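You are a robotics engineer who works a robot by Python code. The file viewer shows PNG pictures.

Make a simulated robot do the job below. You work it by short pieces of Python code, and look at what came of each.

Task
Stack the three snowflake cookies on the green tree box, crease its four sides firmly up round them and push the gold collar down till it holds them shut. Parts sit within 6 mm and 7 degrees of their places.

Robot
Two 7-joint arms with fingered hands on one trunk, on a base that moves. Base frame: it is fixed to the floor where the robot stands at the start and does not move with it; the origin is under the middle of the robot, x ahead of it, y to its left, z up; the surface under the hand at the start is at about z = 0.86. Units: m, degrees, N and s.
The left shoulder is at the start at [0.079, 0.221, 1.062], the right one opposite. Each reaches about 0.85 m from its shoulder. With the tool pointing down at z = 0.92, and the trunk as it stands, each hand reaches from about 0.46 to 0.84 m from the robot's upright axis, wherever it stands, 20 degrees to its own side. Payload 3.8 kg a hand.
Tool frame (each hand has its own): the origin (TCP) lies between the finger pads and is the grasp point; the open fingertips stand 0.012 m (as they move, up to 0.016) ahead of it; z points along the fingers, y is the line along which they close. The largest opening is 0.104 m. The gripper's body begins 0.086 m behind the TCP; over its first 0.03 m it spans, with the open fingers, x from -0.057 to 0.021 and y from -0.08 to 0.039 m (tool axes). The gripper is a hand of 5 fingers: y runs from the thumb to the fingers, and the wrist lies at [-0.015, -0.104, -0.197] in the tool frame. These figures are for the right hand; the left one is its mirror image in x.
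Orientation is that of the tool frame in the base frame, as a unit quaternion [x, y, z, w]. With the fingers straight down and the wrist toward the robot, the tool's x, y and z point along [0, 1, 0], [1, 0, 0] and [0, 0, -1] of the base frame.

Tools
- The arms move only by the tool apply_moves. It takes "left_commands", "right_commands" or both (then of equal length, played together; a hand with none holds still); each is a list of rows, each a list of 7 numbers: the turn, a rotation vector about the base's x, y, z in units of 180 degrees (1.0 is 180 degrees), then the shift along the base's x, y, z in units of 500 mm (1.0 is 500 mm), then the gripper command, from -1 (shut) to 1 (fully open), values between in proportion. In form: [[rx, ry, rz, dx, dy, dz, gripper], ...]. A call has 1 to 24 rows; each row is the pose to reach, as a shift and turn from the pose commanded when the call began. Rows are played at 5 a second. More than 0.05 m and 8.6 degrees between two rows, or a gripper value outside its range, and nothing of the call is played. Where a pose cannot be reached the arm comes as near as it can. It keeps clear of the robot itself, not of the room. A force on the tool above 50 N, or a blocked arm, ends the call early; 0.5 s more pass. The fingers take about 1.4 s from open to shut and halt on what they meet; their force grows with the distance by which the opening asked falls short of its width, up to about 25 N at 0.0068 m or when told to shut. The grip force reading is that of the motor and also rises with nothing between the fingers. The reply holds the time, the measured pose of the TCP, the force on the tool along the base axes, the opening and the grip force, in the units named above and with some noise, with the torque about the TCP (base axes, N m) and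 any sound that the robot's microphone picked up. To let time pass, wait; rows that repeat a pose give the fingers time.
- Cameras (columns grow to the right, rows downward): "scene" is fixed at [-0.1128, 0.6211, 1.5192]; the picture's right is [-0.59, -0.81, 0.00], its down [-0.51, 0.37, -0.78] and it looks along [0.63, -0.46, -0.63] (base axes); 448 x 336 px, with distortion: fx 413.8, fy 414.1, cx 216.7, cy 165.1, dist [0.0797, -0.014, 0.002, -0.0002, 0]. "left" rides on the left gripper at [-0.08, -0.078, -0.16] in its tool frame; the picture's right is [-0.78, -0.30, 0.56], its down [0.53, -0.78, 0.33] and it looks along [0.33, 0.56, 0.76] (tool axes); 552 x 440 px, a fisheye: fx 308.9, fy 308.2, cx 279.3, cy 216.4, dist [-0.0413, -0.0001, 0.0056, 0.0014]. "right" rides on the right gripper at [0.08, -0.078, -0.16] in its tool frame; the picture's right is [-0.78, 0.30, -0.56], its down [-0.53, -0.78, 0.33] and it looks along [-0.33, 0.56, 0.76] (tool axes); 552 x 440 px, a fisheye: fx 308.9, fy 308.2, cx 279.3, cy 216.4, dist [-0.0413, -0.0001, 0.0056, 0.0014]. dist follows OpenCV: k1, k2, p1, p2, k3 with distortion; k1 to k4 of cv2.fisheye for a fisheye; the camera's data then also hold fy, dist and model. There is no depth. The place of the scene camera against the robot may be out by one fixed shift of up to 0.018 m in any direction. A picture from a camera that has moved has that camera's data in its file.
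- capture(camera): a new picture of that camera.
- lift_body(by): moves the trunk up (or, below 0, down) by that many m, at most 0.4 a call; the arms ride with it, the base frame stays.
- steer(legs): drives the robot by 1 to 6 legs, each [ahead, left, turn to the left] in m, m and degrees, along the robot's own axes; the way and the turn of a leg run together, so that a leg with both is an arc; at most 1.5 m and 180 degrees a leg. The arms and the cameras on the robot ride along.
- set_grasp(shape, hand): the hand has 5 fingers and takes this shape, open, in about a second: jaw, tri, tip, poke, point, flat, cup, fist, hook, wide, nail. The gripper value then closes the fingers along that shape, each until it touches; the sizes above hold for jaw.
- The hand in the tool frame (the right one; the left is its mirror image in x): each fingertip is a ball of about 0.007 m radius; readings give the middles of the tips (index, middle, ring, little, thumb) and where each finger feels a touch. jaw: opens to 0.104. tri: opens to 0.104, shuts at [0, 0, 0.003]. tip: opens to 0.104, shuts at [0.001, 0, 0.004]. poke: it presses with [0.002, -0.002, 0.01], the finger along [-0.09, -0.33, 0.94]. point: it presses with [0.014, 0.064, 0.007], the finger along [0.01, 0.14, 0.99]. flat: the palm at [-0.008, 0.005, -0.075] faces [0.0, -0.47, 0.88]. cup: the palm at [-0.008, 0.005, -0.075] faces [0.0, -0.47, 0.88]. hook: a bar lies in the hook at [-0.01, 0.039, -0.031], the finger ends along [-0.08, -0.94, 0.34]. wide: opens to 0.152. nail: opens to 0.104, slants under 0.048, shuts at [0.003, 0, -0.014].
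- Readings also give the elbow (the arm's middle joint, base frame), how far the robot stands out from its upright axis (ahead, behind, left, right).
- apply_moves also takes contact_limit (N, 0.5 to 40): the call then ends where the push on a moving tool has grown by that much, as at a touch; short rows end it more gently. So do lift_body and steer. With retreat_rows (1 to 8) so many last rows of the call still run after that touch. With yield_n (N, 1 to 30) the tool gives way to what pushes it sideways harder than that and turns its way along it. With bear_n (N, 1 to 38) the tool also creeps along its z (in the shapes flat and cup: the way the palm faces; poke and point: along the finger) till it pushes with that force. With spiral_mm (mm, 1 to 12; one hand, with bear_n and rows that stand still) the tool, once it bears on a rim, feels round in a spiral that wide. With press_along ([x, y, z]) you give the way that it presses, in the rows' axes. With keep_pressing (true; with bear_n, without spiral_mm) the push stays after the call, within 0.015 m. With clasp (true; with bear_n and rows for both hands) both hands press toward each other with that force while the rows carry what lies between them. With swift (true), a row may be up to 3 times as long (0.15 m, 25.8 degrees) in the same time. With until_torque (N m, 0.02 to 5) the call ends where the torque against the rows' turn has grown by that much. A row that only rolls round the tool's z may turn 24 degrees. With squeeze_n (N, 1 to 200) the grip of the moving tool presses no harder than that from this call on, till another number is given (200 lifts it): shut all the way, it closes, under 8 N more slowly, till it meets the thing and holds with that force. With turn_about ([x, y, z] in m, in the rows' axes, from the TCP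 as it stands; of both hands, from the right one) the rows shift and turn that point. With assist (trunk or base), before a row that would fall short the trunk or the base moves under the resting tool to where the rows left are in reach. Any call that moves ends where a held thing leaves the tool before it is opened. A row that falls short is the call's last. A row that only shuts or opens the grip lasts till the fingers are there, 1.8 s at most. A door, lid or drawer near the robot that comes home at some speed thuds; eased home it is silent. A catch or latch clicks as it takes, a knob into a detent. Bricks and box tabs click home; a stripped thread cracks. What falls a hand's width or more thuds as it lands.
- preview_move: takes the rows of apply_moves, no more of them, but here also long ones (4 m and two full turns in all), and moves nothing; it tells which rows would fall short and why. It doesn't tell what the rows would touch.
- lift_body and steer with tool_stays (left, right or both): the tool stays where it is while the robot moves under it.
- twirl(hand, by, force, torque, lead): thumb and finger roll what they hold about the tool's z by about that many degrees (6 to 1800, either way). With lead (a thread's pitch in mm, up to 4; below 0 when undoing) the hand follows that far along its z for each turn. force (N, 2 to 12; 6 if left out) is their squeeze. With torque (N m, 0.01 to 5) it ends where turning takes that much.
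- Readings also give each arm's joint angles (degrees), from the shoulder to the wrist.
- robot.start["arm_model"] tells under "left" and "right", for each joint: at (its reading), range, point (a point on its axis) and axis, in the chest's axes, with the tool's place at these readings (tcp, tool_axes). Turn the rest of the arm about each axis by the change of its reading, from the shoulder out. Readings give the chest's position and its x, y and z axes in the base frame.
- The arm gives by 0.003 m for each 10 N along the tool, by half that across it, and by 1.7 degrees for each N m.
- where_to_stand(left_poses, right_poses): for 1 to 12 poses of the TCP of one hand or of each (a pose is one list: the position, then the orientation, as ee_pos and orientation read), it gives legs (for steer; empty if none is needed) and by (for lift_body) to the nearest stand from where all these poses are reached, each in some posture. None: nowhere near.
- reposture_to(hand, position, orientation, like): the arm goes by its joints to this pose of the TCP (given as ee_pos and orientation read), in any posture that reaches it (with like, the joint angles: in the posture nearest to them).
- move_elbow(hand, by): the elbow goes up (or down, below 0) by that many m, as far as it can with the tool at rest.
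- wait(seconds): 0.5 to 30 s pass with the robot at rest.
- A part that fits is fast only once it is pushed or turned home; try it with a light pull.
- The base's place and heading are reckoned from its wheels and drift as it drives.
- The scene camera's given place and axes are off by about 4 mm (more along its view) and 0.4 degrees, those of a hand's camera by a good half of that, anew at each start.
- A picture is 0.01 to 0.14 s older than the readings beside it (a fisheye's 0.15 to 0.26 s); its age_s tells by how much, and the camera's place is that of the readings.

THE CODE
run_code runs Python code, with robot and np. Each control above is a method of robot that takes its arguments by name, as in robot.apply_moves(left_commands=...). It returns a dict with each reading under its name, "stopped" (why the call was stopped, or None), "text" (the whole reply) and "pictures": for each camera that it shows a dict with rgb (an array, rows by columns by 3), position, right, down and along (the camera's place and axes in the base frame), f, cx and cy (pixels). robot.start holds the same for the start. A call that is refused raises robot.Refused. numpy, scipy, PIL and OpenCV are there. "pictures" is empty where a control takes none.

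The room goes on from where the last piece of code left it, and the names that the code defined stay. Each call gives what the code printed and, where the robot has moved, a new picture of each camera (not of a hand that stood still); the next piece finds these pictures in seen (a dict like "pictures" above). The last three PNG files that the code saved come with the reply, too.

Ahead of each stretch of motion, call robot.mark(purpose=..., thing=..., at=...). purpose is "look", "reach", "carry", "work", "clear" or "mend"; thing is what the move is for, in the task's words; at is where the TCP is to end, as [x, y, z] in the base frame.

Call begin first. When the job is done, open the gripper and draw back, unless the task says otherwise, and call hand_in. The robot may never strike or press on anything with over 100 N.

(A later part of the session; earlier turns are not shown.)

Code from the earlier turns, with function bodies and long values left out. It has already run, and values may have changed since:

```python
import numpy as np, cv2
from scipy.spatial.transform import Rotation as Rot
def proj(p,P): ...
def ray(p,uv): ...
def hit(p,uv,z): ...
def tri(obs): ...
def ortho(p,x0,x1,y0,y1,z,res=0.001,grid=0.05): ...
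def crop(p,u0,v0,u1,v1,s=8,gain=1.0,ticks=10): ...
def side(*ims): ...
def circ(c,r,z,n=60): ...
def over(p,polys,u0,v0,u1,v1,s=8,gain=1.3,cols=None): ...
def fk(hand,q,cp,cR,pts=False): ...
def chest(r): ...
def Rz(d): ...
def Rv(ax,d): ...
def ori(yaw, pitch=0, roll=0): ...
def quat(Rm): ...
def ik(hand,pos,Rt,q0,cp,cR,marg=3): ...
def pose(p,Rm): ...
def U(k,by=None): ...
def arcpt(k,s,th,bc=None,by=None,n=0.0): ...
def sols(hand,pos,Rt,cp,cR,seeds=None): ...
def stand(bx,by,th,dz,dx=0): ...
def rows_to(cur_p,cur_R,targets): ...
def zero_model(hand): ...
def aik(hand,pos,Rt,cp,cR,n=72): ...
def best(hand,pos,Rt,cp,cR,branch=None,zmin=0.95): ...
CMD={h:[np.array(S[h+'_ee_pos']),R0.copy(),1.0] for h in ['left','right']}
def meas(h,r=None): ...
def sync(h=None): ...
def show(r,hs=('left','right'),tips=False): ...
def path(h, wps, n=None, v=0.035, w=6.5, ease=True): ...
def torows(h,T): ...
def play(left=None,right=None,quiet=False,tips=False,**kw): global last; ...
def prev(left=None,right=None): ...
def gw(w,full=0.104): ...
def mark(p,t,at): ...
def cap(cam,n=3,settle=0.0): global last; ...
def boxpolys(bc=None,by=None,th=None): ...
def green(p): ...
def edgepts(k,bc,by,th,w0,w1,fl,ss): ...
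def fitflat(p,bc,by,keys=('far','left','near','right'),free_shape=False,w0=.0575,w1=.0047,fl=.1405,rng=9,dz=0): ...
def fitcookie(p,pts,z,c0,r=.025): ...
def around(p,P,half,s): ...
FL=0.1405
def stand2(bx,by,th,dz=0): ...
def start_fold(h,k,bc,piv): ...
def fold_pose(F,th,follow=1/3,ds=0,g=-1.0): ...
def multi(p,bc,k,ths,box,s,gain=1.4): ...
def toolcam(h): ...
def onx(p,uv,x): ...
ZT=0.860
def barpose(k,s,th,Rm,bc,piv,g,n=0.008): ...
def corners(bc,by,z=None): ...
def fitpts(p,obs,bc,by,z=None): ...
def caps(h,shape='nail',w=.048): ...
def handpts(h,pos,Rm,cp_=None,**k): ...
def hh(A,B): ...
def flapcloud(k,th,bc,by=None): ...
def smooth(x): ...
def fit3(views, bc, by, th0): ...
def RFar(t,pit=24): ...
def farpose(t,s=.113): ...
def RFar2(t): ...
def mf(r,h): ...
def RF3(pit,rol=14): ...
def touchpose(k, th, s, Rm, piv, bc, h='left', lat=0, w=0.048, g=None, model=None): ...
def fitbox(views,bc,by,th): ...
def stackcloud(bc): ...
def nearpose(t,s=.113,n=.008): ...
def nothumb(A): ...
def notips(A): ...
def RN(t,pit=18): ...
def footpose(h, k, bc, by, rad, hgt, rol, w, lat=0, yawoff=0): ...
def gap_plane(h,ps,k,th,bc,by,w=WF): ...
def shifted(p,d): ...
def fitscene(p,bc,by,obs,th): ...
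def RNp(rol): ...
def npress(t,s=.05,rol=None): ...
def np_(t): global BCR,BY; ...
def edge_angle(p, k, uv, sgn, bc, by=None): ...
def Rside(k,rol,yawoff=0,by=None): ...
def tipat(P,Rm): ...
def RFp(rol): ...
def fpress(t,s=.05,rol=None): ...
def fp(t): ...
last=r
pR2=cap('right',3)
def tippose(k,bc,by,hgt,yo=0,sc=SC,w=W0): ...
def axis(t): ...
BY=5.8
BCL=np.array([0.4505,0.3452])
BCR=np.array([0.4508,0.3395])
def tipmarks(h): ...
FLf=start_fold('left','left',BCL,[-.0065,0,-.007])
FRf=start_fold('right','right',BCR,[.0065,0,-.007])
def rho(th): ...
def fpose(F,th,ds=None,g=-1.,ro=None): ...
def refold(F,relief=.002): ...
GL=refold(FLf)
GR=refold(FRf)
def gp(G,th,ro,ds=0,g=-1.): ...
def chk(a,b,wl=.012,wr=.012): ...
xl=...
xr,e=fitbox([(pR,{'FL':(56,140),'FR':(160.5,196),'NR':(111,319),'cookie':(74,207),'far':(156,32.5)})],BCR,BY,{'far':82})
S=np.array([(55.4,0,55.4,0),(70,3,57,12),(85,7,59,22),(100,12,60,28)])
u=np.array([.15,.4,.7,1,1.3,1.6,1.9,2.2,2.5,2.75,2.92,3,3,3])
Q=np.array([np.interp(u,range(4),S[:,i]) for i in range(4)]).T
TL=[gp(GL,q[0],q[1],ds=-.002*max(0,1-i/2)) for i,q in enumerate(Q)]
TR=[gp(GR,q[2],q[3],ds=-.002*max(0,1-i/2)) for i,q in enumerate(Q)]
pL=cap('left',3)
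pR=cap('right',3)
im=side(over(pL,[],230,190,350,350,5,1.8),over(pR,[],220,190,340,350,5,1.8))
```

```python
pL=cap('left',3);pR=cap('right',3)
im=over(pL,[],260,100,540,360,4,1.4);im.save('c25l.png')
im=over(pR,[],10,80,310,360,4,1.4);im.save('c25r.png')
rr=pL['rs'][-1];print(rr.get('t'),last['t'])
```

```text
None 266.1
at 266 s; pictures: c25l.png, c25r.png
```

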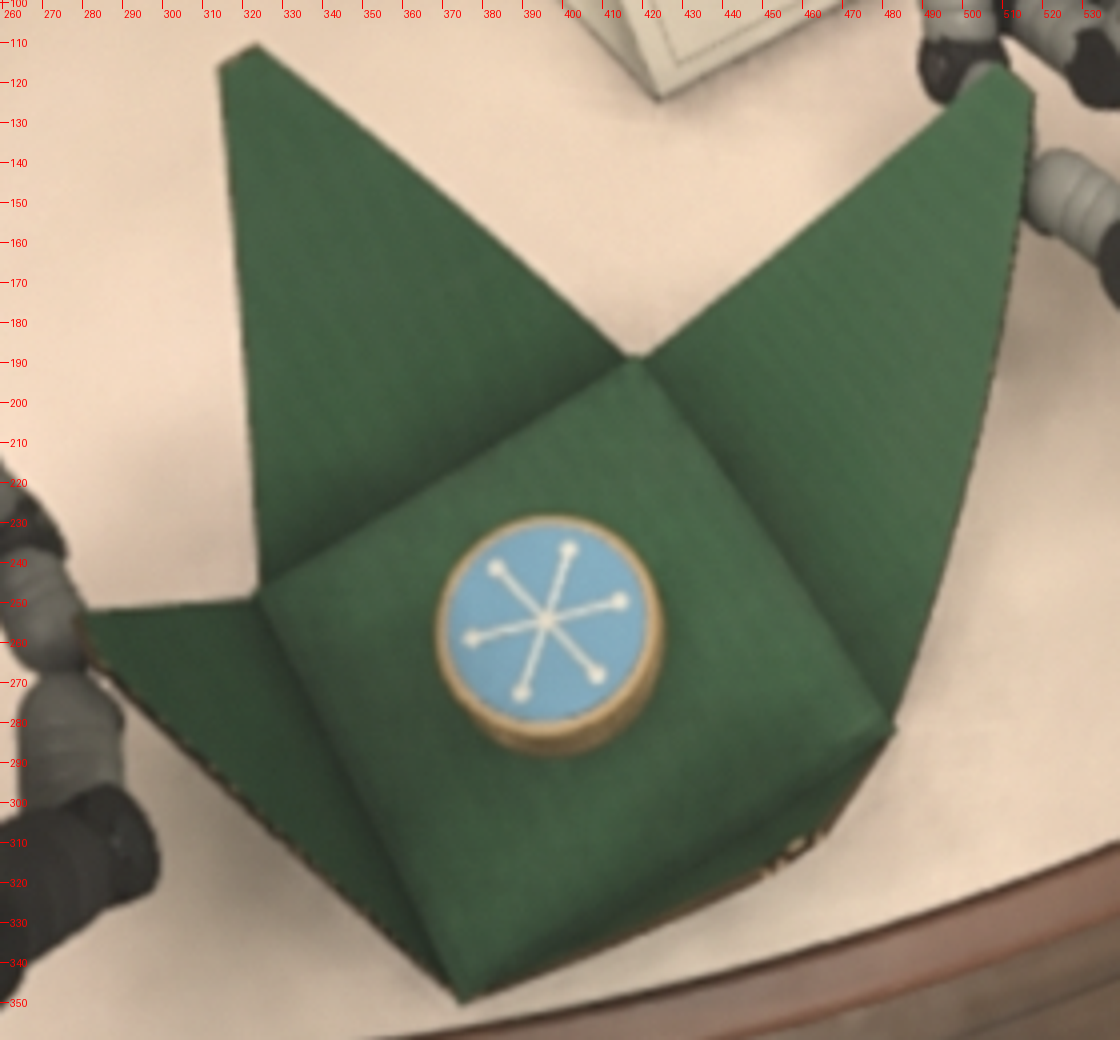

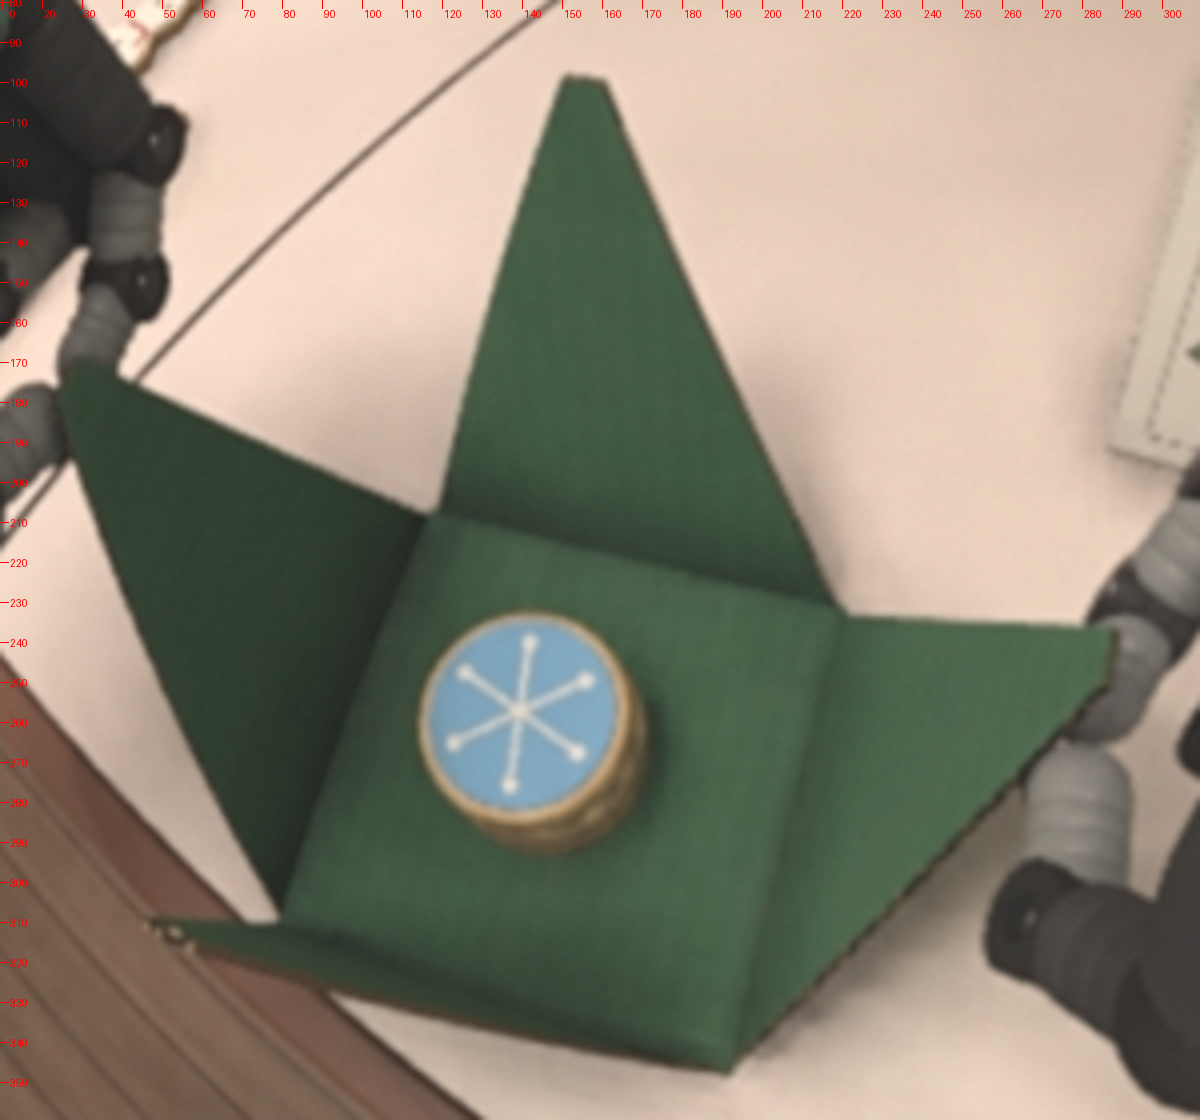

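```python
vl={'FL':(324,248),'FR':(418,188.5),'NL':(375,349.5),'NR':(483,282),'cookie':(396,254.5),'far':(318.7,113.5),'left':(281,258),'right':(513.5,119.5),'near':(456,315)}
vr={'FL':(118.5,208),'FR':(220.5,232.5),'NL':(79.5,309),'NR':(191.5,347.5),'cookie':(139.5,257.3),'far':(155.5,99),'left':(26.5,173),'right':(287.5,243.5),'near':(52,313.5)}
th0={'far':80,'near':84,'left':95,'right':60}
xl,e=fitbox([(pL,vl)],BCL,BY,th0);print(xl,e)
xr,e=fitbox([(pR,vr)],BCR,BY,th0);print(xr,e)
for k in vl:print(k,tri([(pL,vl[k]),(pR,vr[k])]))
for h,x,k,i in (('left',xl,'left',5),('right',xr,'right',6)):
    pm,Rm=meas(h);T_=arcpt(k,FL,x[i],x[:2],x[2]);print(h,((T_-pm)@Rm).round(4))
```

```text
[ 0.4533  0.3299  8.972  79.6972 83.823  87.1598 68.4104  0.4556  0.3316] [-0.9  0.   0.2  1.2 -1.1  0.6 -1.2  1.   0.   0.   0.4 -0.4 -0.2 -0.3 -0.1 -0.3  1.4 -0.7  0.   0. ]
[ 0.4523  0.3257  9.0612 79.7554 83.7714 86.9983 68.3052  0.4546  0.3279] [-0.7 -0.2 -0.2  0.6 -0.   1.1  0.1  0.2  0.   0.   0.3  0.3  0.2 -1.   0.1 -0.3 -0.2 -0.1  0.   0. ]
FL (array([0.5055, 0.398 , 0.852 ]), [array([0.3, 0.5]), array([ 0.1, -0.5])])
FR (array([0.5253, 0.2785, 0.8529]), [array([0.5, 0.8]), array([ 0.2, -0.9])])
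NL (array([0.3859, 0.3785, 0.855 ]), [array([0.2, 0.4]), array([ 0.1, -0.4])])
NR (array([0.4045, 0.2592, 0.8552]), [array([0.4, 0.7]), array([ 0.1, -0.8])])
cookie (array([0.4571, 0.3311, 0.8852]), [array([0.4, 0.7]), array([ 0.2, -0.8])])
far (array([0.5406, 0.3434, 0.9947]), [array([0.3, 0.5]), array([ 0.1, -0.5])])
left (array([0.4435, 0.3961, 0.9974]), [array([0.9, 1.6]), array([ 0.3, -1.5])])
right (array([0.4735, 0.2159, 0.9853]), [array([0.6, 0.9]), array([ 0.3, -1.2])])
near (array([0.3794, 0.318 , 0.9946]), [array([1. , 1.7]), array([ 0.4, -1.8])])
left [-0.0116  0.0003 -0.0228]
right [ 0.0144  0.0051 -0.029 ]
at 266 s; pictures: none, as the robot has not moved
```

```python
BY=8.5
BCL=xl[:2].copy();BCR=xr[:2].copy()
def spress(h,th,s,rol,bc,w,by=None,lat=0,n=.0085):
    k=h;by=BY if by is None else by;sg=1 if h=='right' else -1
    Rm=Rside(k,rol,0,by);P=arcpt(k,s,th,bc,by,n=n)+lat*U('far',by)
    return (P-Rm@np.array([sg*.0025,-.001,-.0145]),Rm,gw(w))
def gap(h,q,k,th,bc):
    A=handpts(h,q[0],q[1],w=max((q[2]+1)*.052,0.002));return hh(A,flapcloud(k,th,bc))
for h,th,s,ro,bc in (('left',87.2,.134,10.7,BCL),('right',68.3,.126,27,BCR)):
    q=spress(h,th,s,ro,bc,0);print(h,q[0].round(4),CMD[h][0].round(4),(Rot.from_matrix(q[1]@CMD[h][1].T).as_rotvec()*57.3).round(1))
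d=np.array([0,.005])
WL=[spress('left',87,.118,14,BCL,0,lat=-.003),spress('left',87,.09,20,BCL+d*.5,0),spress('left',88,.05,22,BCL+d,.024)]
WR=[spress('right',75,.113,27,BCR,0,lat=-.004),spress('right',84,.088,24,BCR+d*.5,0),spress('right',88,.05,22,BCR+d,.024)]
CMD['left'][2]=-1.;CMD['right'][2]=-1.
TL=path('left',WL,n=10);TR=path('right',WR,n=10)
for a,b in zip(TL,TR):print(a[0].round(4),b[0].round(4),round(a[2],2),chk(a,b,.024,.024),gap('left',a,'left',87.5,BCL+d*.5))
prev(left=TL,right=TR)
```

```text
left [0.4434 0.4031 0.9797] [0.4418 0.4027 0.9769] [-1.2 -0.5  2.6]
right [0.4694 0.2179 0.9609] [0.4632 0.215  0.9595] [ 2.9 -2.4  8.4]
[0.4413 0.4023 0.975 ] [0.4631 0.2164 0.9594] -1.0 [77, 62, 63, 87, 100] (1, array([ 0.   , -0.008, -0.014]), array([0.435, 0.395, 0.991]))
[0.4407 0.4017 0.9699] [0.463  0.2207 0.9585] -1.0 [82, 59, 63, 84, 95] (1, array([ 0.   , -0.008, -0.014]), array([0.433, 0.394, 0.983]))
[0.4406 0.4014 0.9635] [0.4629 0.2264 0.9568] -1.0 [87, 56, 61, 80, 89] (2, array([ 0.   , -0.008, -0.014]), array([0.435, 0.394, 0.976]))
[0.4416 0.4014 0.9549] [0.4629 0.233  0.9544] -1.0 [93, 54, 58, 75, 81] (2, array([ 0.   , -0.015, -0.014]), array([0.427, 0.393, 0.969]))
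[0.4433 0.4014 0.9443] [0.4633 0.2424 0.9486] -1.0 [88, 51, 53, 66, 70] (3, array([ 0.   , -0.008, -0.014]), array([0.437, 0.394, 0.958]))
[0.4441 0.4014 0.9334] [0.464  0.2534 0.9377] -0.97 [79, 48, 49, 53, 56] (3, array([ 0.   , -0.028, -0.015]), array([0.419, 0.391, 0.947]))
[0.4443 0.4012 0.9224] [0.464  0.2592 0.9264] -0.83 [72, 44, 45, 45, 47] (3, array([ 0.   , -0.031, -0.015]), array([0.415, 0.39 , 0.937]))
[0.4445 0.4009 0.9108] [0.4638 0.2633 0.9136] -0.7 [67, 40, 41, 37, 40] (3, array([ 0.   , -0.035, -0.015]), array([0.411, 0.389, 0.926]))
[0.4445 0.4006 0.9012] [0.4634 0.2652 0.9023] -0.59 [65, 36, 37, 32, 35] (4, array([ 0.   , -0.038, -0.015]), array([0.407, 0.388, 0.915]))
[0.4445 0.4005 0.8963] [0.4631 0.2655 0.8963] -0.54 [64, 34, 35, 29, 33] (4, array([ 0.   , -0.039, -0.015]), array([0.406, 0.387, 0.911]))
every row is in reach
left fingertips at the last pose, as now bent (base frame): [[0.45, 0.403, 0.911], [0.438, 0.427, 0.943], [0.432, 0.445, 0.944], [0.429, 0.457, 0.945], [0.434, 0.402, 0.912]]
right fingertips at the last pose, as now bent (base frame): [[0.469, 0.265, 0.91], [0.463, 0.238, 0.943], [0.464, 0.219, 0.944], [0.464, 0.207, 0.944], [0.453, 0.261, 0.912]]
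at 266 s; pictures: scene
```

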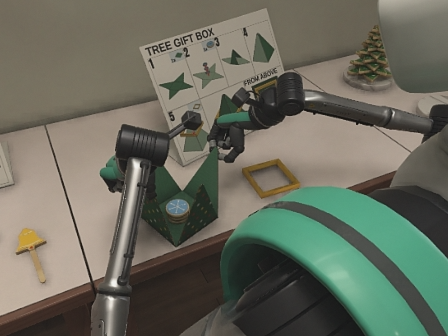

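```python
WL=[spress('left',88,.118,16,BCL,0,lat=-.002),spress('left',88,.09,23,BCL+d*.5,0),spress('left',90,.05,25,BCL+d,.024)]
WR=[spress('right',76,.113,28,BCR,0,lat=-.004),spress('right',85,.088,27,BCR+d*.5,0),spress('right',90,.05,25,BCR+d,.024)]
TL=path('left',WL,n=10);TR=path('right',WR,n=10)
assert min(chk(a,b,.024,.024)[0] for a,b in zip(TL,TR))>40
mark('work','left and right sides of the tree box',TL[-1][0])
r=play(left=TL+[TL[-1]]*2,right=TR+[TR[-1]]*2,tips=True)
pL=cap('left',3);pR=cap('right',3)
im=side(over(pL,boxpolys(BCL+d,BY,th={'far':80,'near':84,'left':90,'right':90}),220,0,552,400,2,1.4),over(pR,boxpolys(BCR+d,BY,th={'far':80,'near':84,'left':90,'right':90}),0,0,332,400,2,1.4));im.save('c26.png')
```

```text
t 269.0 stopped None
left pos [0.4448 0.3987 0.8961] err [-0.1  0.7 -0.7] rot [ 0.3  0.1 -0.2] F [-0.7, 0.6, -0.5] w 0.0264 gf 2.8 q [13.4, 31.6, -20.3, 116.1, 28.8, -67.4, 46.3] el [0.0465, 0.6179, 0.9769]
   tips [[-0.0017, 0.02, -0.014], [0.0095, -0.0035, -0.0474], [0.0253, -0.0066, -0.0551], [0.0358, -0.0095, -0.0618], [-0.0015, -0.0206, -0.0152]]
right pos [0.4619 0.2684 0.897 ] err [-0.8  0.5  0.2] rot [ 0.2 -0.1  0.1] F [-0.4, -1.5, 0.0] w 0.029 gf 1.9 q [42.3, 34.1, -55.7, 105.5, -145.5, 58.1, -119.1] el [0.1783, -0.1063, 1.0363]
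   tips [[0.0021, 0.0188, -0.0142], [-0.0084, -0.0025, -0.0469], [-0.0251, -0.0067, -0.0559], [-0.0371, -0.0091, -0.0614], [0.0017, -0.0225, -0.0176]]
    left_mean force: [-0.24, 0.67, 0.05] | left_touch: [[-0.0093, 0.0194, -0.0119], -, -, -, -] | right_mean force: [0.09, -0.89, -0.23] | right_touch: [-, -, -, -, [0.0084, -0.017, -0.0099]] | left joints allow a turn about the tool's z of: [210.0, -70.0] | right joints allow a turn about the tool's z of: [340.0, -30.0]
at 269 s; pictures: scene, right, left, c26.png
```

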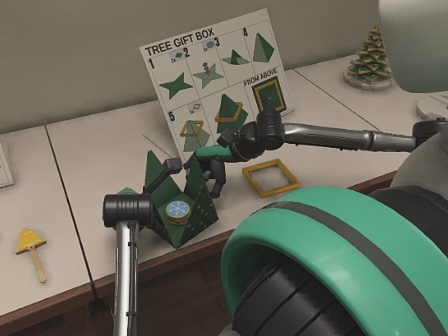

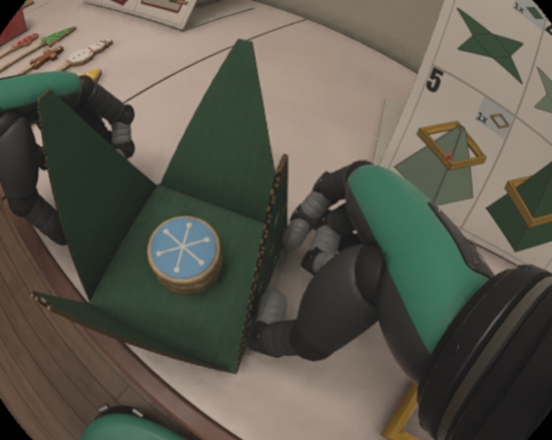

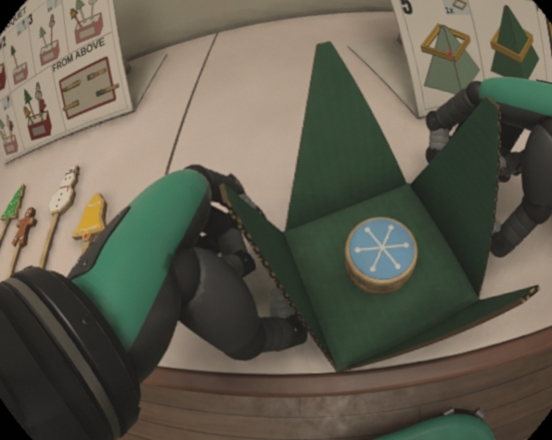

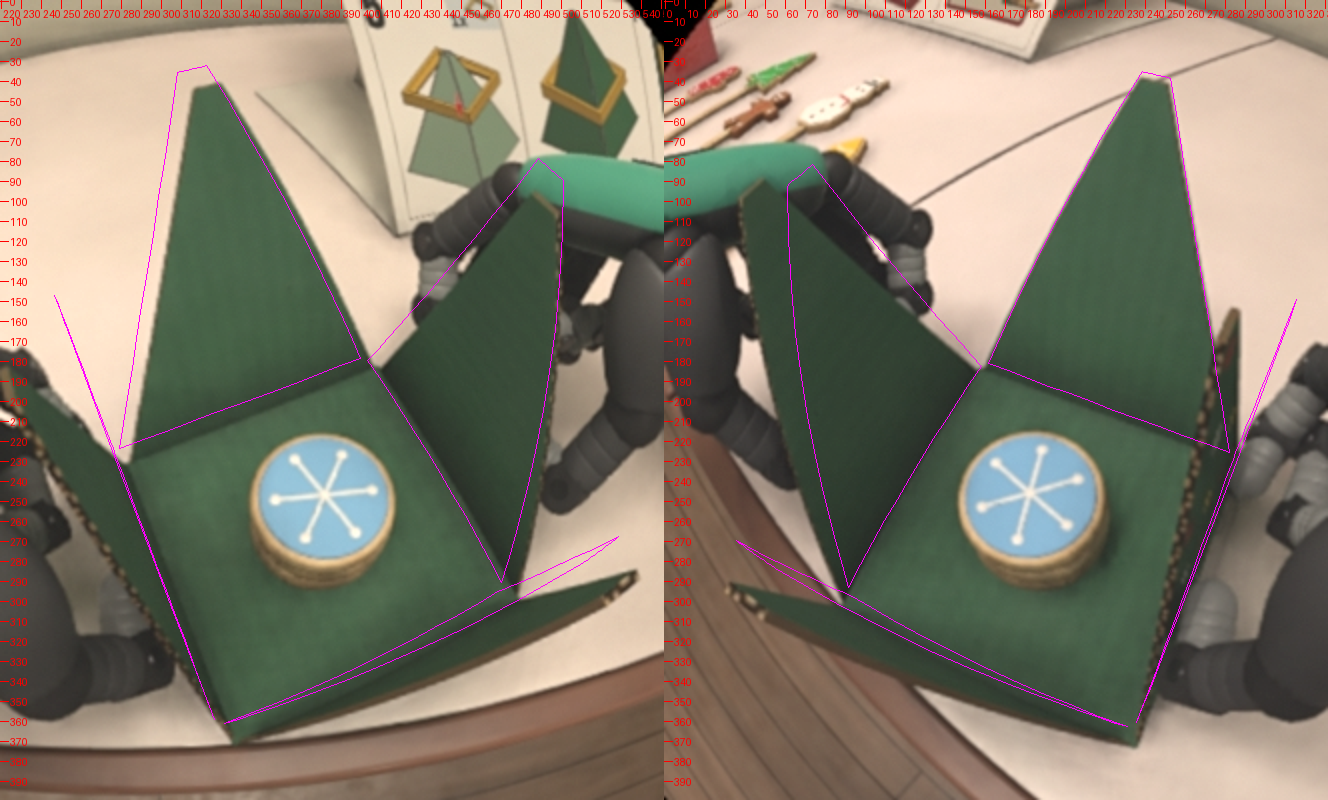

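```python
vl={'FL':(286,232),'FR':(410,184),'NL':(337,371),'NR':(478,299),'cookie':(382.5,246.5),'far':(324,42.5),'right':(493,101),'near':(533,291)}
vr={'FL':(161,184),'NL':(90,301),'NR':(236,372),'cookie':(183,246),'far':(246,40),'left':(45,94),'near':(40,299)}
xl,e=fitbox([(pL,vl)],BCL,BY,{'far':80,'near':84,'right':92});print(xl,e)
xr,e=fitbox([(pR,vr)],BCR,BY,{'far':80,'near':84,'left':88});print(xr,e)
BCL=xl[:2].copy();BCR=xr[:2].copy();BY=(xl[2]+xr[2])/2
for h,bc in (('left',BCL),('right',BCR)):
    pm,Rm=meas(h);t=np.array(last[h+'_fingertips'])[[0,4]];P=pm+t@Rm.T-np.r_[bc,ZT];print(h,'radial',P@U(h),'lat',P@U('far'),'z',P[:,2])
```

```text
[ 0.4451  0.3314  8.4801 80.3283 84.7954 95.5821  0.4481  0.3333] [-3.6  0.2 -1.1  0.2 -1.6  1.6  0.7  2.8  0.   0.   2.  -4.  -0.5 -1.4  1.8 -0.8  0.   0. ]
[ 0.4478  0.3276  8.3904 80.028  83.3862 83.1641  0.4496  0.3301] [-1.7  1.3  0.   1.6 -0.7 -0.2  0.   0.   0.3  0.6  0.2 -3.2  0.4  0.2  0.   0. ]
left radial [0.0708 0.0716] lat [ 0.0296 -0.011 ] z [0.0495 0.0506]
right radial [0.0648 0.0667] lat [ 0.024  -0.0173] z [0.0508 0.0536]
at 269 s; pictures: none, as the robot has not moved
```

```python
BCL=np.array([0.447,0.3305]);BCR=np.array([0.449,0.3275]);BY=8.4
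def foot(h,bc,rol,w,rad=.0085,zc=.8705,by=None):
    by=BY if by is None else by;sg=1 if h=='right' else -1
    Rm=Rside(h,rol,0,by);P=np.r_[bc,zc]+U(h,by)*(.059+rad)
    return (P-Rm@np.array([sg*.002,-.001,-.0145]),Rm,gw(w))
def eoff(h):return CMD[h][0]-meas(h)[0]
def addo(q,o):return (q[0]+o,q[1],q[2])
oR=eoff('right')*.5;oL=eoff('left')*.5
TR=path('right',[addo(foot('right',BCR,25,.03),oR)],n=6)
def lp(t):return addo(spress('left',t,.05,25-8*smooth((t-95)/35),BCL,.024,lat=-.002),oL)
TL=path('left',[lp(86)],n=3)+[lp(t) for t in (88,93,100,108,115,121,125,127,127,127)]
TR=TR+[TR[-1]]*(len(TL)-len(TR))
for a,b in zip(TL,TR):
    A=handpts('left',a[0],a[1],w=.026);B=handpts('right',b[0],b[1],w=.03)
    print(a[0].round(4),b[0].round(4),hh(A,B)[0],hh(A,flapcloud('near',84,BCL))[0],hh(A,flapcloud('far',80,BCL))[0],hh(A,flapcloud('right',85,BCL))[0],round(((B[0][:,2]-B[1]).min()-ZT)*1000,1))
a=lp(136);print(chk(a,TR[-1],.026,.03))
prev(left=TL,right=TR)
```

```text
[0.442  0.3975 0.8967] [0.4624 0.2676 0.8925] 79 33 32 127 36.3
[0.4391 0.3969 0.8966] [0.4617 0.267  0.8839] 80 31 33 126 27.7
[0.4363 0.3964 0.8964] [0.4611 0.2663 0.8753] 81 29 35 126 19.1
[0.4365 0.3947 0.8968] [0.4604 0.2657 0.8667] 80 28 34 125 10.5
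[0.4371 0.3904 0.8975] [0.4599 0.2652 0.8599] 78 25 32 120 3.6
[0.438  0.3844 0.8978] [0.4596 0.2649 0.8564] 72 21 28 114 0.2
[0.439  0.3779 0.8972] [0.4596 0.2649 0.8564] 59 17 22 107 0.2
[0.4398 0.3725 0.8958] [0.4596 0.2649 0.8564] 45 15 18 101 0.2
[0.4405 0.3679 0.894 ] [0.4596 0.2649 0.8564] 35 13 15 96 0.2
[0.4409 0.365  0.8926] [0.4596 0.2649 0.8564] 28 13 14 93 0.2
[0.4411 0.3635 0.8918] [0.4596 0.2649 0.8564] 26 13 13 91 0.2
[0.4411 0.3635 0.8918] [0.4596 0.2649 0.8564] 26 13 13 91 0.2
[0.4411 0.3635 0.8918] [0.4596 0.2649 0.8564] 26 13 13 91 0.2
[18, 13, 9, 17, 17]
every row is in reach
left fingertips at the last pose, as now bent (base frame): [[0.461, 0.368, 0.906], [0.434, 0.385, 0.934], [0.429, 0.402, 0.937], [0.425, 0.414, 0.94], [0.42, 0.363, 0.907]]
right fingertips at the last pose, as now bent (base frame): [[0.479, 0.264, 0.869], [0.46, 0.238, 0.895], [0.459, 0.218, 0.896], [0.459, 0.205, 0.896], [0.437, 0.257, 0.872]]
at 269 s; pictures: scene
```

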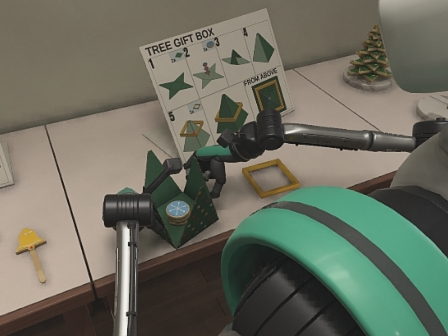

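```python
TR=path('right',[addo(foot('right',BCR,26,.03,zc=.8715),oR)],n=6)
def lp(t):return addo(spress('left',t,.05,25-3*smooth((t-95)/35),BCL,.024,lat=-.003),oL)
TL=path('left',[lp(86)],n=3)+[lp(t) for t in (88,93,100,108,115,121,125,127,127,127)]
print(chk(lp(136),TR[-1],.026,.03));assert chk(lp(136),TR[-1],.026,.03)[0]>25
mark('work','left side of the tree box',TL[-1][0])
r=play(left=TL,right=TR,tips=True)
pL=cap('left',3);pR=cap('right',3)
th={'far':80,'near':84,'left':127,'right':80}
im=side(over(pL,boxpolys(BCL,BY,th=th),220,0,552,400,2,1.4),over(pR,boxpolys(BCR,BY,th=th),0,0,332,400,2,1.4));im.save('c27.png')
```

```text
[36, 12, 10, 17, 17]
t 270.2 stopped stopped in row 4 (left hand): the held thing left the tool; the commanded pose is now the measured one
left pos [0.4381 0.3976 0.8948] err [0. 0. 0.] rot [0. 0. 0.] F [-0.5, 0.5, 0.0] w 0.0244 gf 0.1 q [12.2, 31.9, -20.1, 117.5, 28.4, -67.6, 46.8] el [0.0384, 0.6195, 0.9779]
   tips [[-0.0027, 0.0198, -0.0139], [0.0099, -0.0031, -0.0481], [0.0253, -0.0066, -0.0551], [0.0373, -0.0081, -0.0615], [-0.0016, -0.0209, -0.0156]]
right pos [0.4602 0.2671 0.8827] err [0. 0. 0.] rot [0. 0. 0.] F [-1.2, -1.2, 0.0] w 0.0277 gf 0.0 q [41.3, 34.4, -56.5, 104.5, -146.4, 56.1, -119.0] el [0.176, -0.1061, 1.0307]
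   tips [[0.0039, 0.0213, -0.0135], [-0.0077, -0.0042, -0.0472], [-0.0249, -0.0065, -0.0547], [-0.036, -0.0086, -0.0623], [0.0024, -0.0222, -0.0149]]
    left_touch: [-, -, -, -, [-0.0073, -0.0156, -0.0077]] | right_touch: [-, -, -, -, [0.0074, -0.0193, -0.0095]] | left joints allow a turn about the tool's z of: [210.0, -70.0] | right joints allow a turn about the tool's z of: [340.0, -30.0] | stopped in row 4 (left hand): the held thing left the tool; the commanded pose is now the measured one
at 270 s; pictures: scene, right, left, c27.png
```

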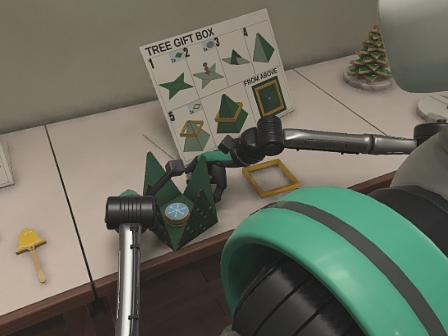

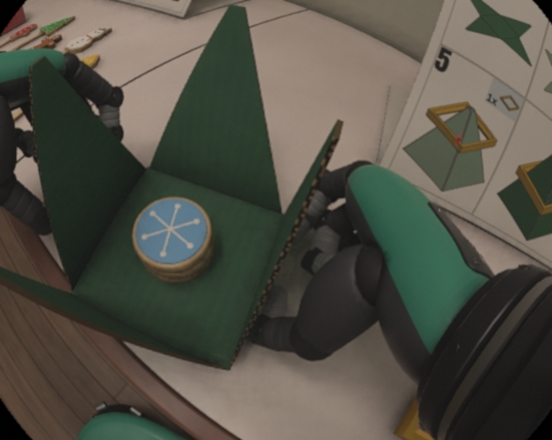

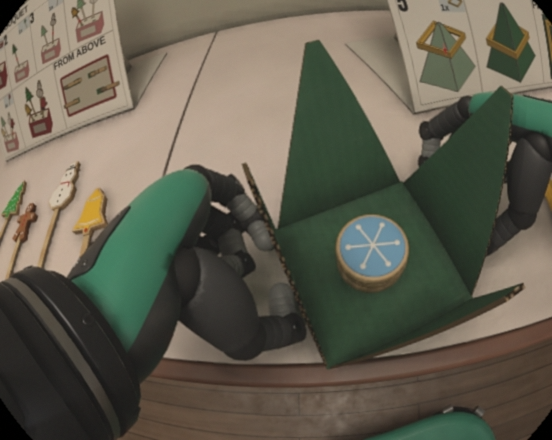

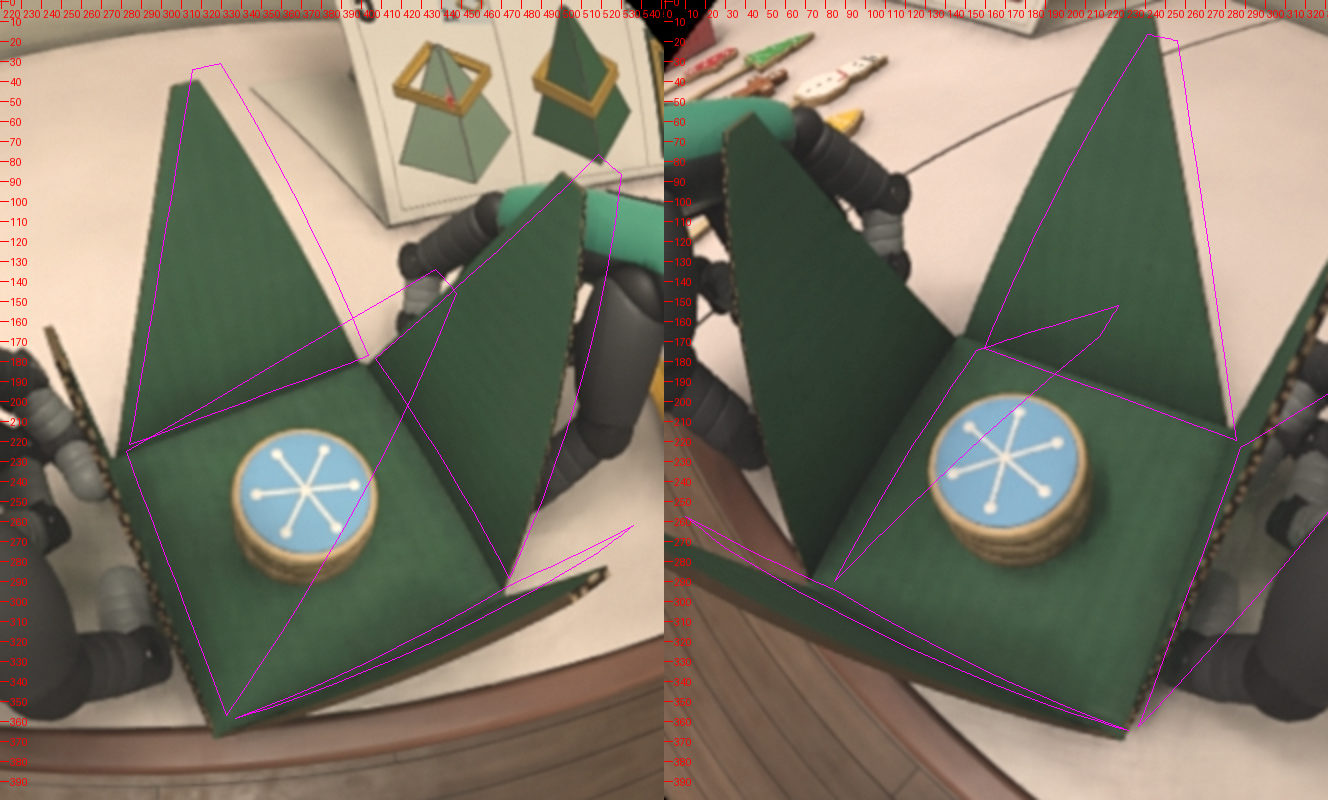

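```python
BCL=np.array([0.4455,0.3345]);BCR=np.array([0.4475,0.3315]);oR=np.zeros(3);oL=np.zeros(3)
CMD['left'][2]=gw(.024);CMD['right'][2]=gw(.03)
TR=path('right',[foot('right',BCR,26,.03,zc=.8715)],n=5)
TL=[lp(t) for t in (94,95,98,102,108,114,120,124,127,127,127)]
print(TL[0][0],CMD['left'][0])
r=play(left=TL,right=TR,tips=True)
pL=cap('left',3);pR=cap('right',3)
th={'far':80,'near':84,'left':127,'right':80}
im=side(over(pL,boxpolys(BCL,BY,th=th),220,0,552,400,2,1.4),over(pR,boxpolys(BCR,BY,th=th),0,0,332,400,2,1.4));im.save('c28.png')
```

```text
[0.4347 0.3937 0.8973] [0.4381 0.3976 0.8948]
t 272.8 stopped None
left pos [0.4392 0.3651 0.8932] err [ 0.4 -1.3  1.5] rot [-0.2 -0.3  0.1] F [0.1, 0.7, 0.1] w 0.0244 gf 0.1 q [15.0, 27.8, -25.4, 117.0, 21.2, -70.9, 49.5] el [0.0527, 0.5975, 0.969]
   tips [[-0.0024, 0.0201, -0.0141], [0.0096, -0.0024, -0.0485], [0.0253, -0.0066, -0.0551], [0.0373, -0.0081, -0.0615], [-0.0016, -0.0209, -0.0156]]
right pos [0.4574 0.2695 0.8571] err [-0.3  0.1 -0.5] rot [ 0.1 -0.1  0.2] F [0.1, -0.1, 1.0] w 0.0305 gf 0.0 q [39.3, 33.9, -57.6, 102.1, -147.8, 52.3, -119.0] el [0.1665, -0.1045, 1.0279]
   tips [[0.002, 0.022, -0.0147], [-0.0077, -0.0042, -0.0472], [-0.0249, -0.0065, -0.0547], [-0.036, -0.0086, -0.0623], [0.0015, -0.0231, -0.0145]]
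    left_mean force: [0.08, 0.82, 0.47] | left_touch: [[-0.0062, 0.0159, -0.0079], -, -, -, -] | right_mean force: [0.06, 0.06, 0.17] | right_touch: [-, -, -, -, [0.0207, -0.0303, -0.0782]] | left joints allow a turn about the tool's z of: [210.0, -60.0] | right joints allow a turn about the tool's z of: [160.0, -30.0]
at 274 s; pictures: scene, right, left, c28.png
```

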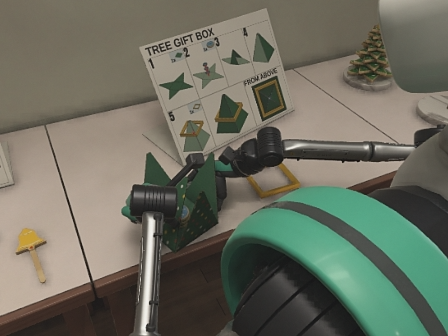

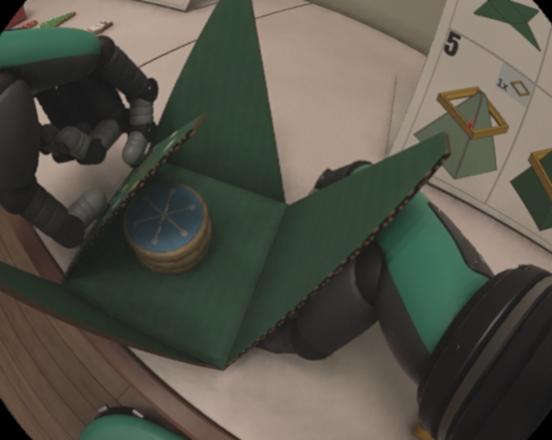

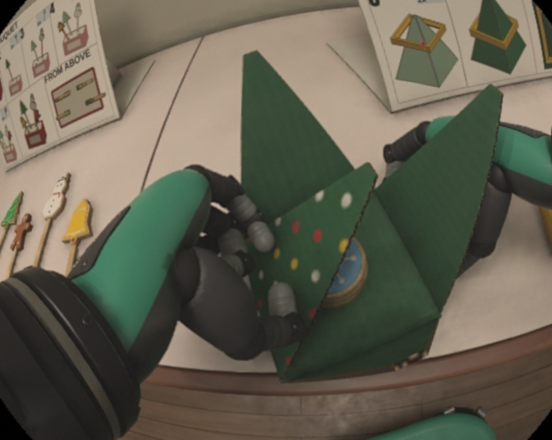

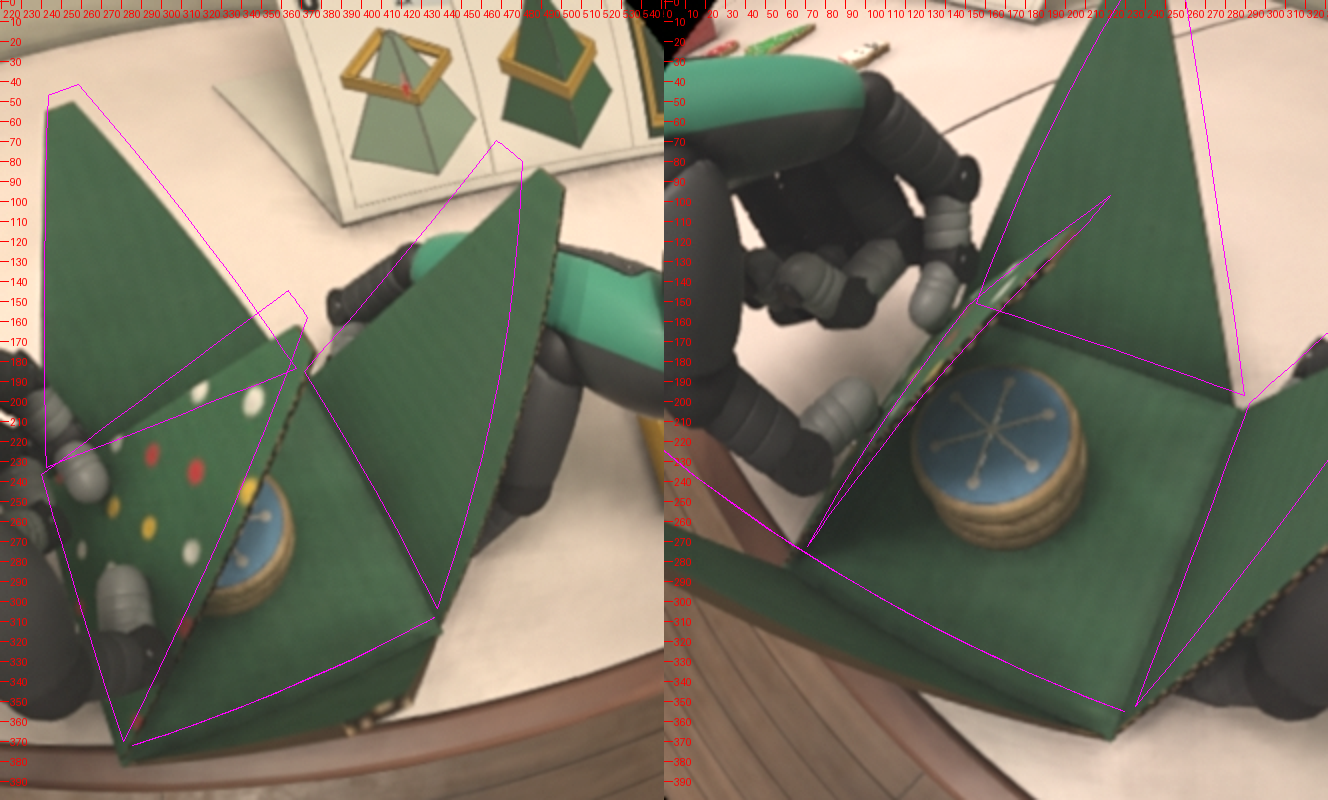

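```python
vl={'NL':(281,382),'NR':(439.5,316),'far':(249.5,53),'right':(496,89),'left':(373,168)}
vr={'FR':(286.5,204),'NL':(63,281),'NR':(224,369),'cookie':(164,215),'left':(203,118),'right':(447,141)}
xl,e=fitbox([(pL,vl)],BCL,BY,{'far':80,'left':127,'right':75});print(xl,e)
xr,e=fitbox([(pR,vr)],BCR,BY,{'left':127,'right':75});print(xr,e)
print(edge_angle(pL,'left',(373,168),0,xl[:2],xl[2]))
for h,x in (('left',xl),('right',xr)):
    pm,Rm=meas(h);t=np.array(last[h+'_fingertips'])[[0,4]];P=pm+t@Rm.T-np.r_[x[:2],ZT];print(h,'radial',P@U(h,x[2]),'lat',P@U('far',x[2]),'z',P[:,2])
```

```text
[  0.4378   0.3371   8.0912  81.9446 128.0565  74.7919   0.4378   0.3371] [-1.2  2.2 -0.2  2.3  0.5 -0.4  0.3 -2.9  0.3 -1.4 -0.   0. ]
[  0.4399   0.3331   7.8661 127.68    74.0186   0.4409   0.3351] [ 0.8  1.7 -1.2  1.  -0.4 -1.9  0.   0.   0.1 -0.1  0.2 -0.2  0.   0. ]
[128.234   0.14 ]
left radial [0.0308 0.0319] lat [ 0.0254 -0.0156] z [0.0472 0.0482]
right radial [0.0698 0.0708] lat [ 0.0307 -0.0144] z [0.0112 0.0107]
at 274 s; pictures: none, as the robot has not moved
```

```python
TL=[addo(lp(t),U('far')*dx) for t,dx in ((129,.0005),(131,.001),(132.5,.0015),(133.5,.002),(134,.002),(134,.002))]
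r=play(left=TL)
pR1=cap('right',3)
print(hh(handpts('left',*meas('left'),w=.026),handpts('right',*meas('right'),w=.03)))
if np.linalg.norm(mf(r,'left'))<2.0:
    r=robot.wait(seconds=25);last=r;print(r['t'],mf(r,'left'),mf(r,'right'))
pR2=cap('right',3);pL2=cap('left',3)
im=side(*[over(p,[],100,110,250,290,3,1.8) for p in (pR,pR1,pR2)]);im.save('c29.png')
```

```text
t 275.1 stopped None
left pos [0.4413 0.3609 0.8899] err [-0.2 -0.6  1.4] rot [0.1 0.2 0.1] F [-0.4, 0.2, 0.8] w 0.0242 gf 0.0 q [15.8, 26.9, -26.2, 116.0, 20.5, -71.2, 49.6] el [0.0531, 0.5949, 0.9717]
    left_touch: [[-0.0053, 0.0161, -0.0073], -, -, -, -] | left joints allow a turn about the tool's z of: [210.0, -70.0]
(38, array([-0.083, -0.084, -0.168]), array([ 0.088, -0.092, -0.18 ]))
Traceback (most recent call last):
  File "code129", line 5, in <module>
    if np.linalg.norm(mf(r,'left'))<2.0:
                      ~~^^^^^^^^^^
  File "code62", line 3, in mf
    def mf(r,h):return np.array(r[h+'_mean force'])
                                ~^^^^^^^^^^^^^^^^^
KeyError: 'left_mean force'
at 276 s; pictures: scene, left
```

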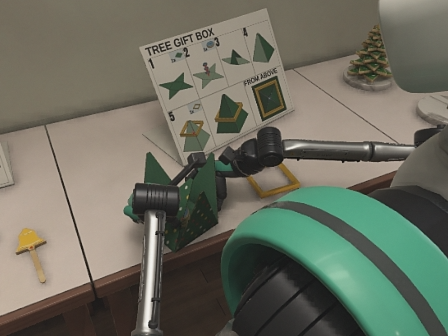

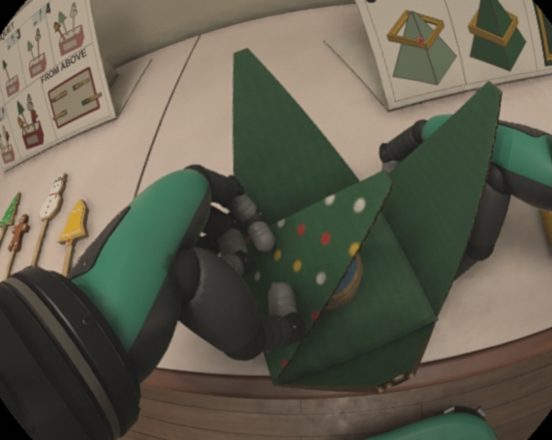

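```python
r=robot.wait(seconds=25);last=r;print(r['t'],mf(r,'left'),mf(r,'right'),r.get('right_touch'))
pR2=cap('right',3);pL2=cap('left',3)
im=side(*[over(p,[],50,110,300,380,1.6 if 0 else 2,1.8) for p in (pR,pR1,pR2)]);im.save('c29.png')
im=over(pL2,[],220,30,520,400,3,1.5);im.save('c29l.png')
```

```text
301.0 [0.01 0.33 0.31] [ 0.1  -0.32 -0.08] None
at 301 s; pictures: scene, c29.png, c29l.png
```

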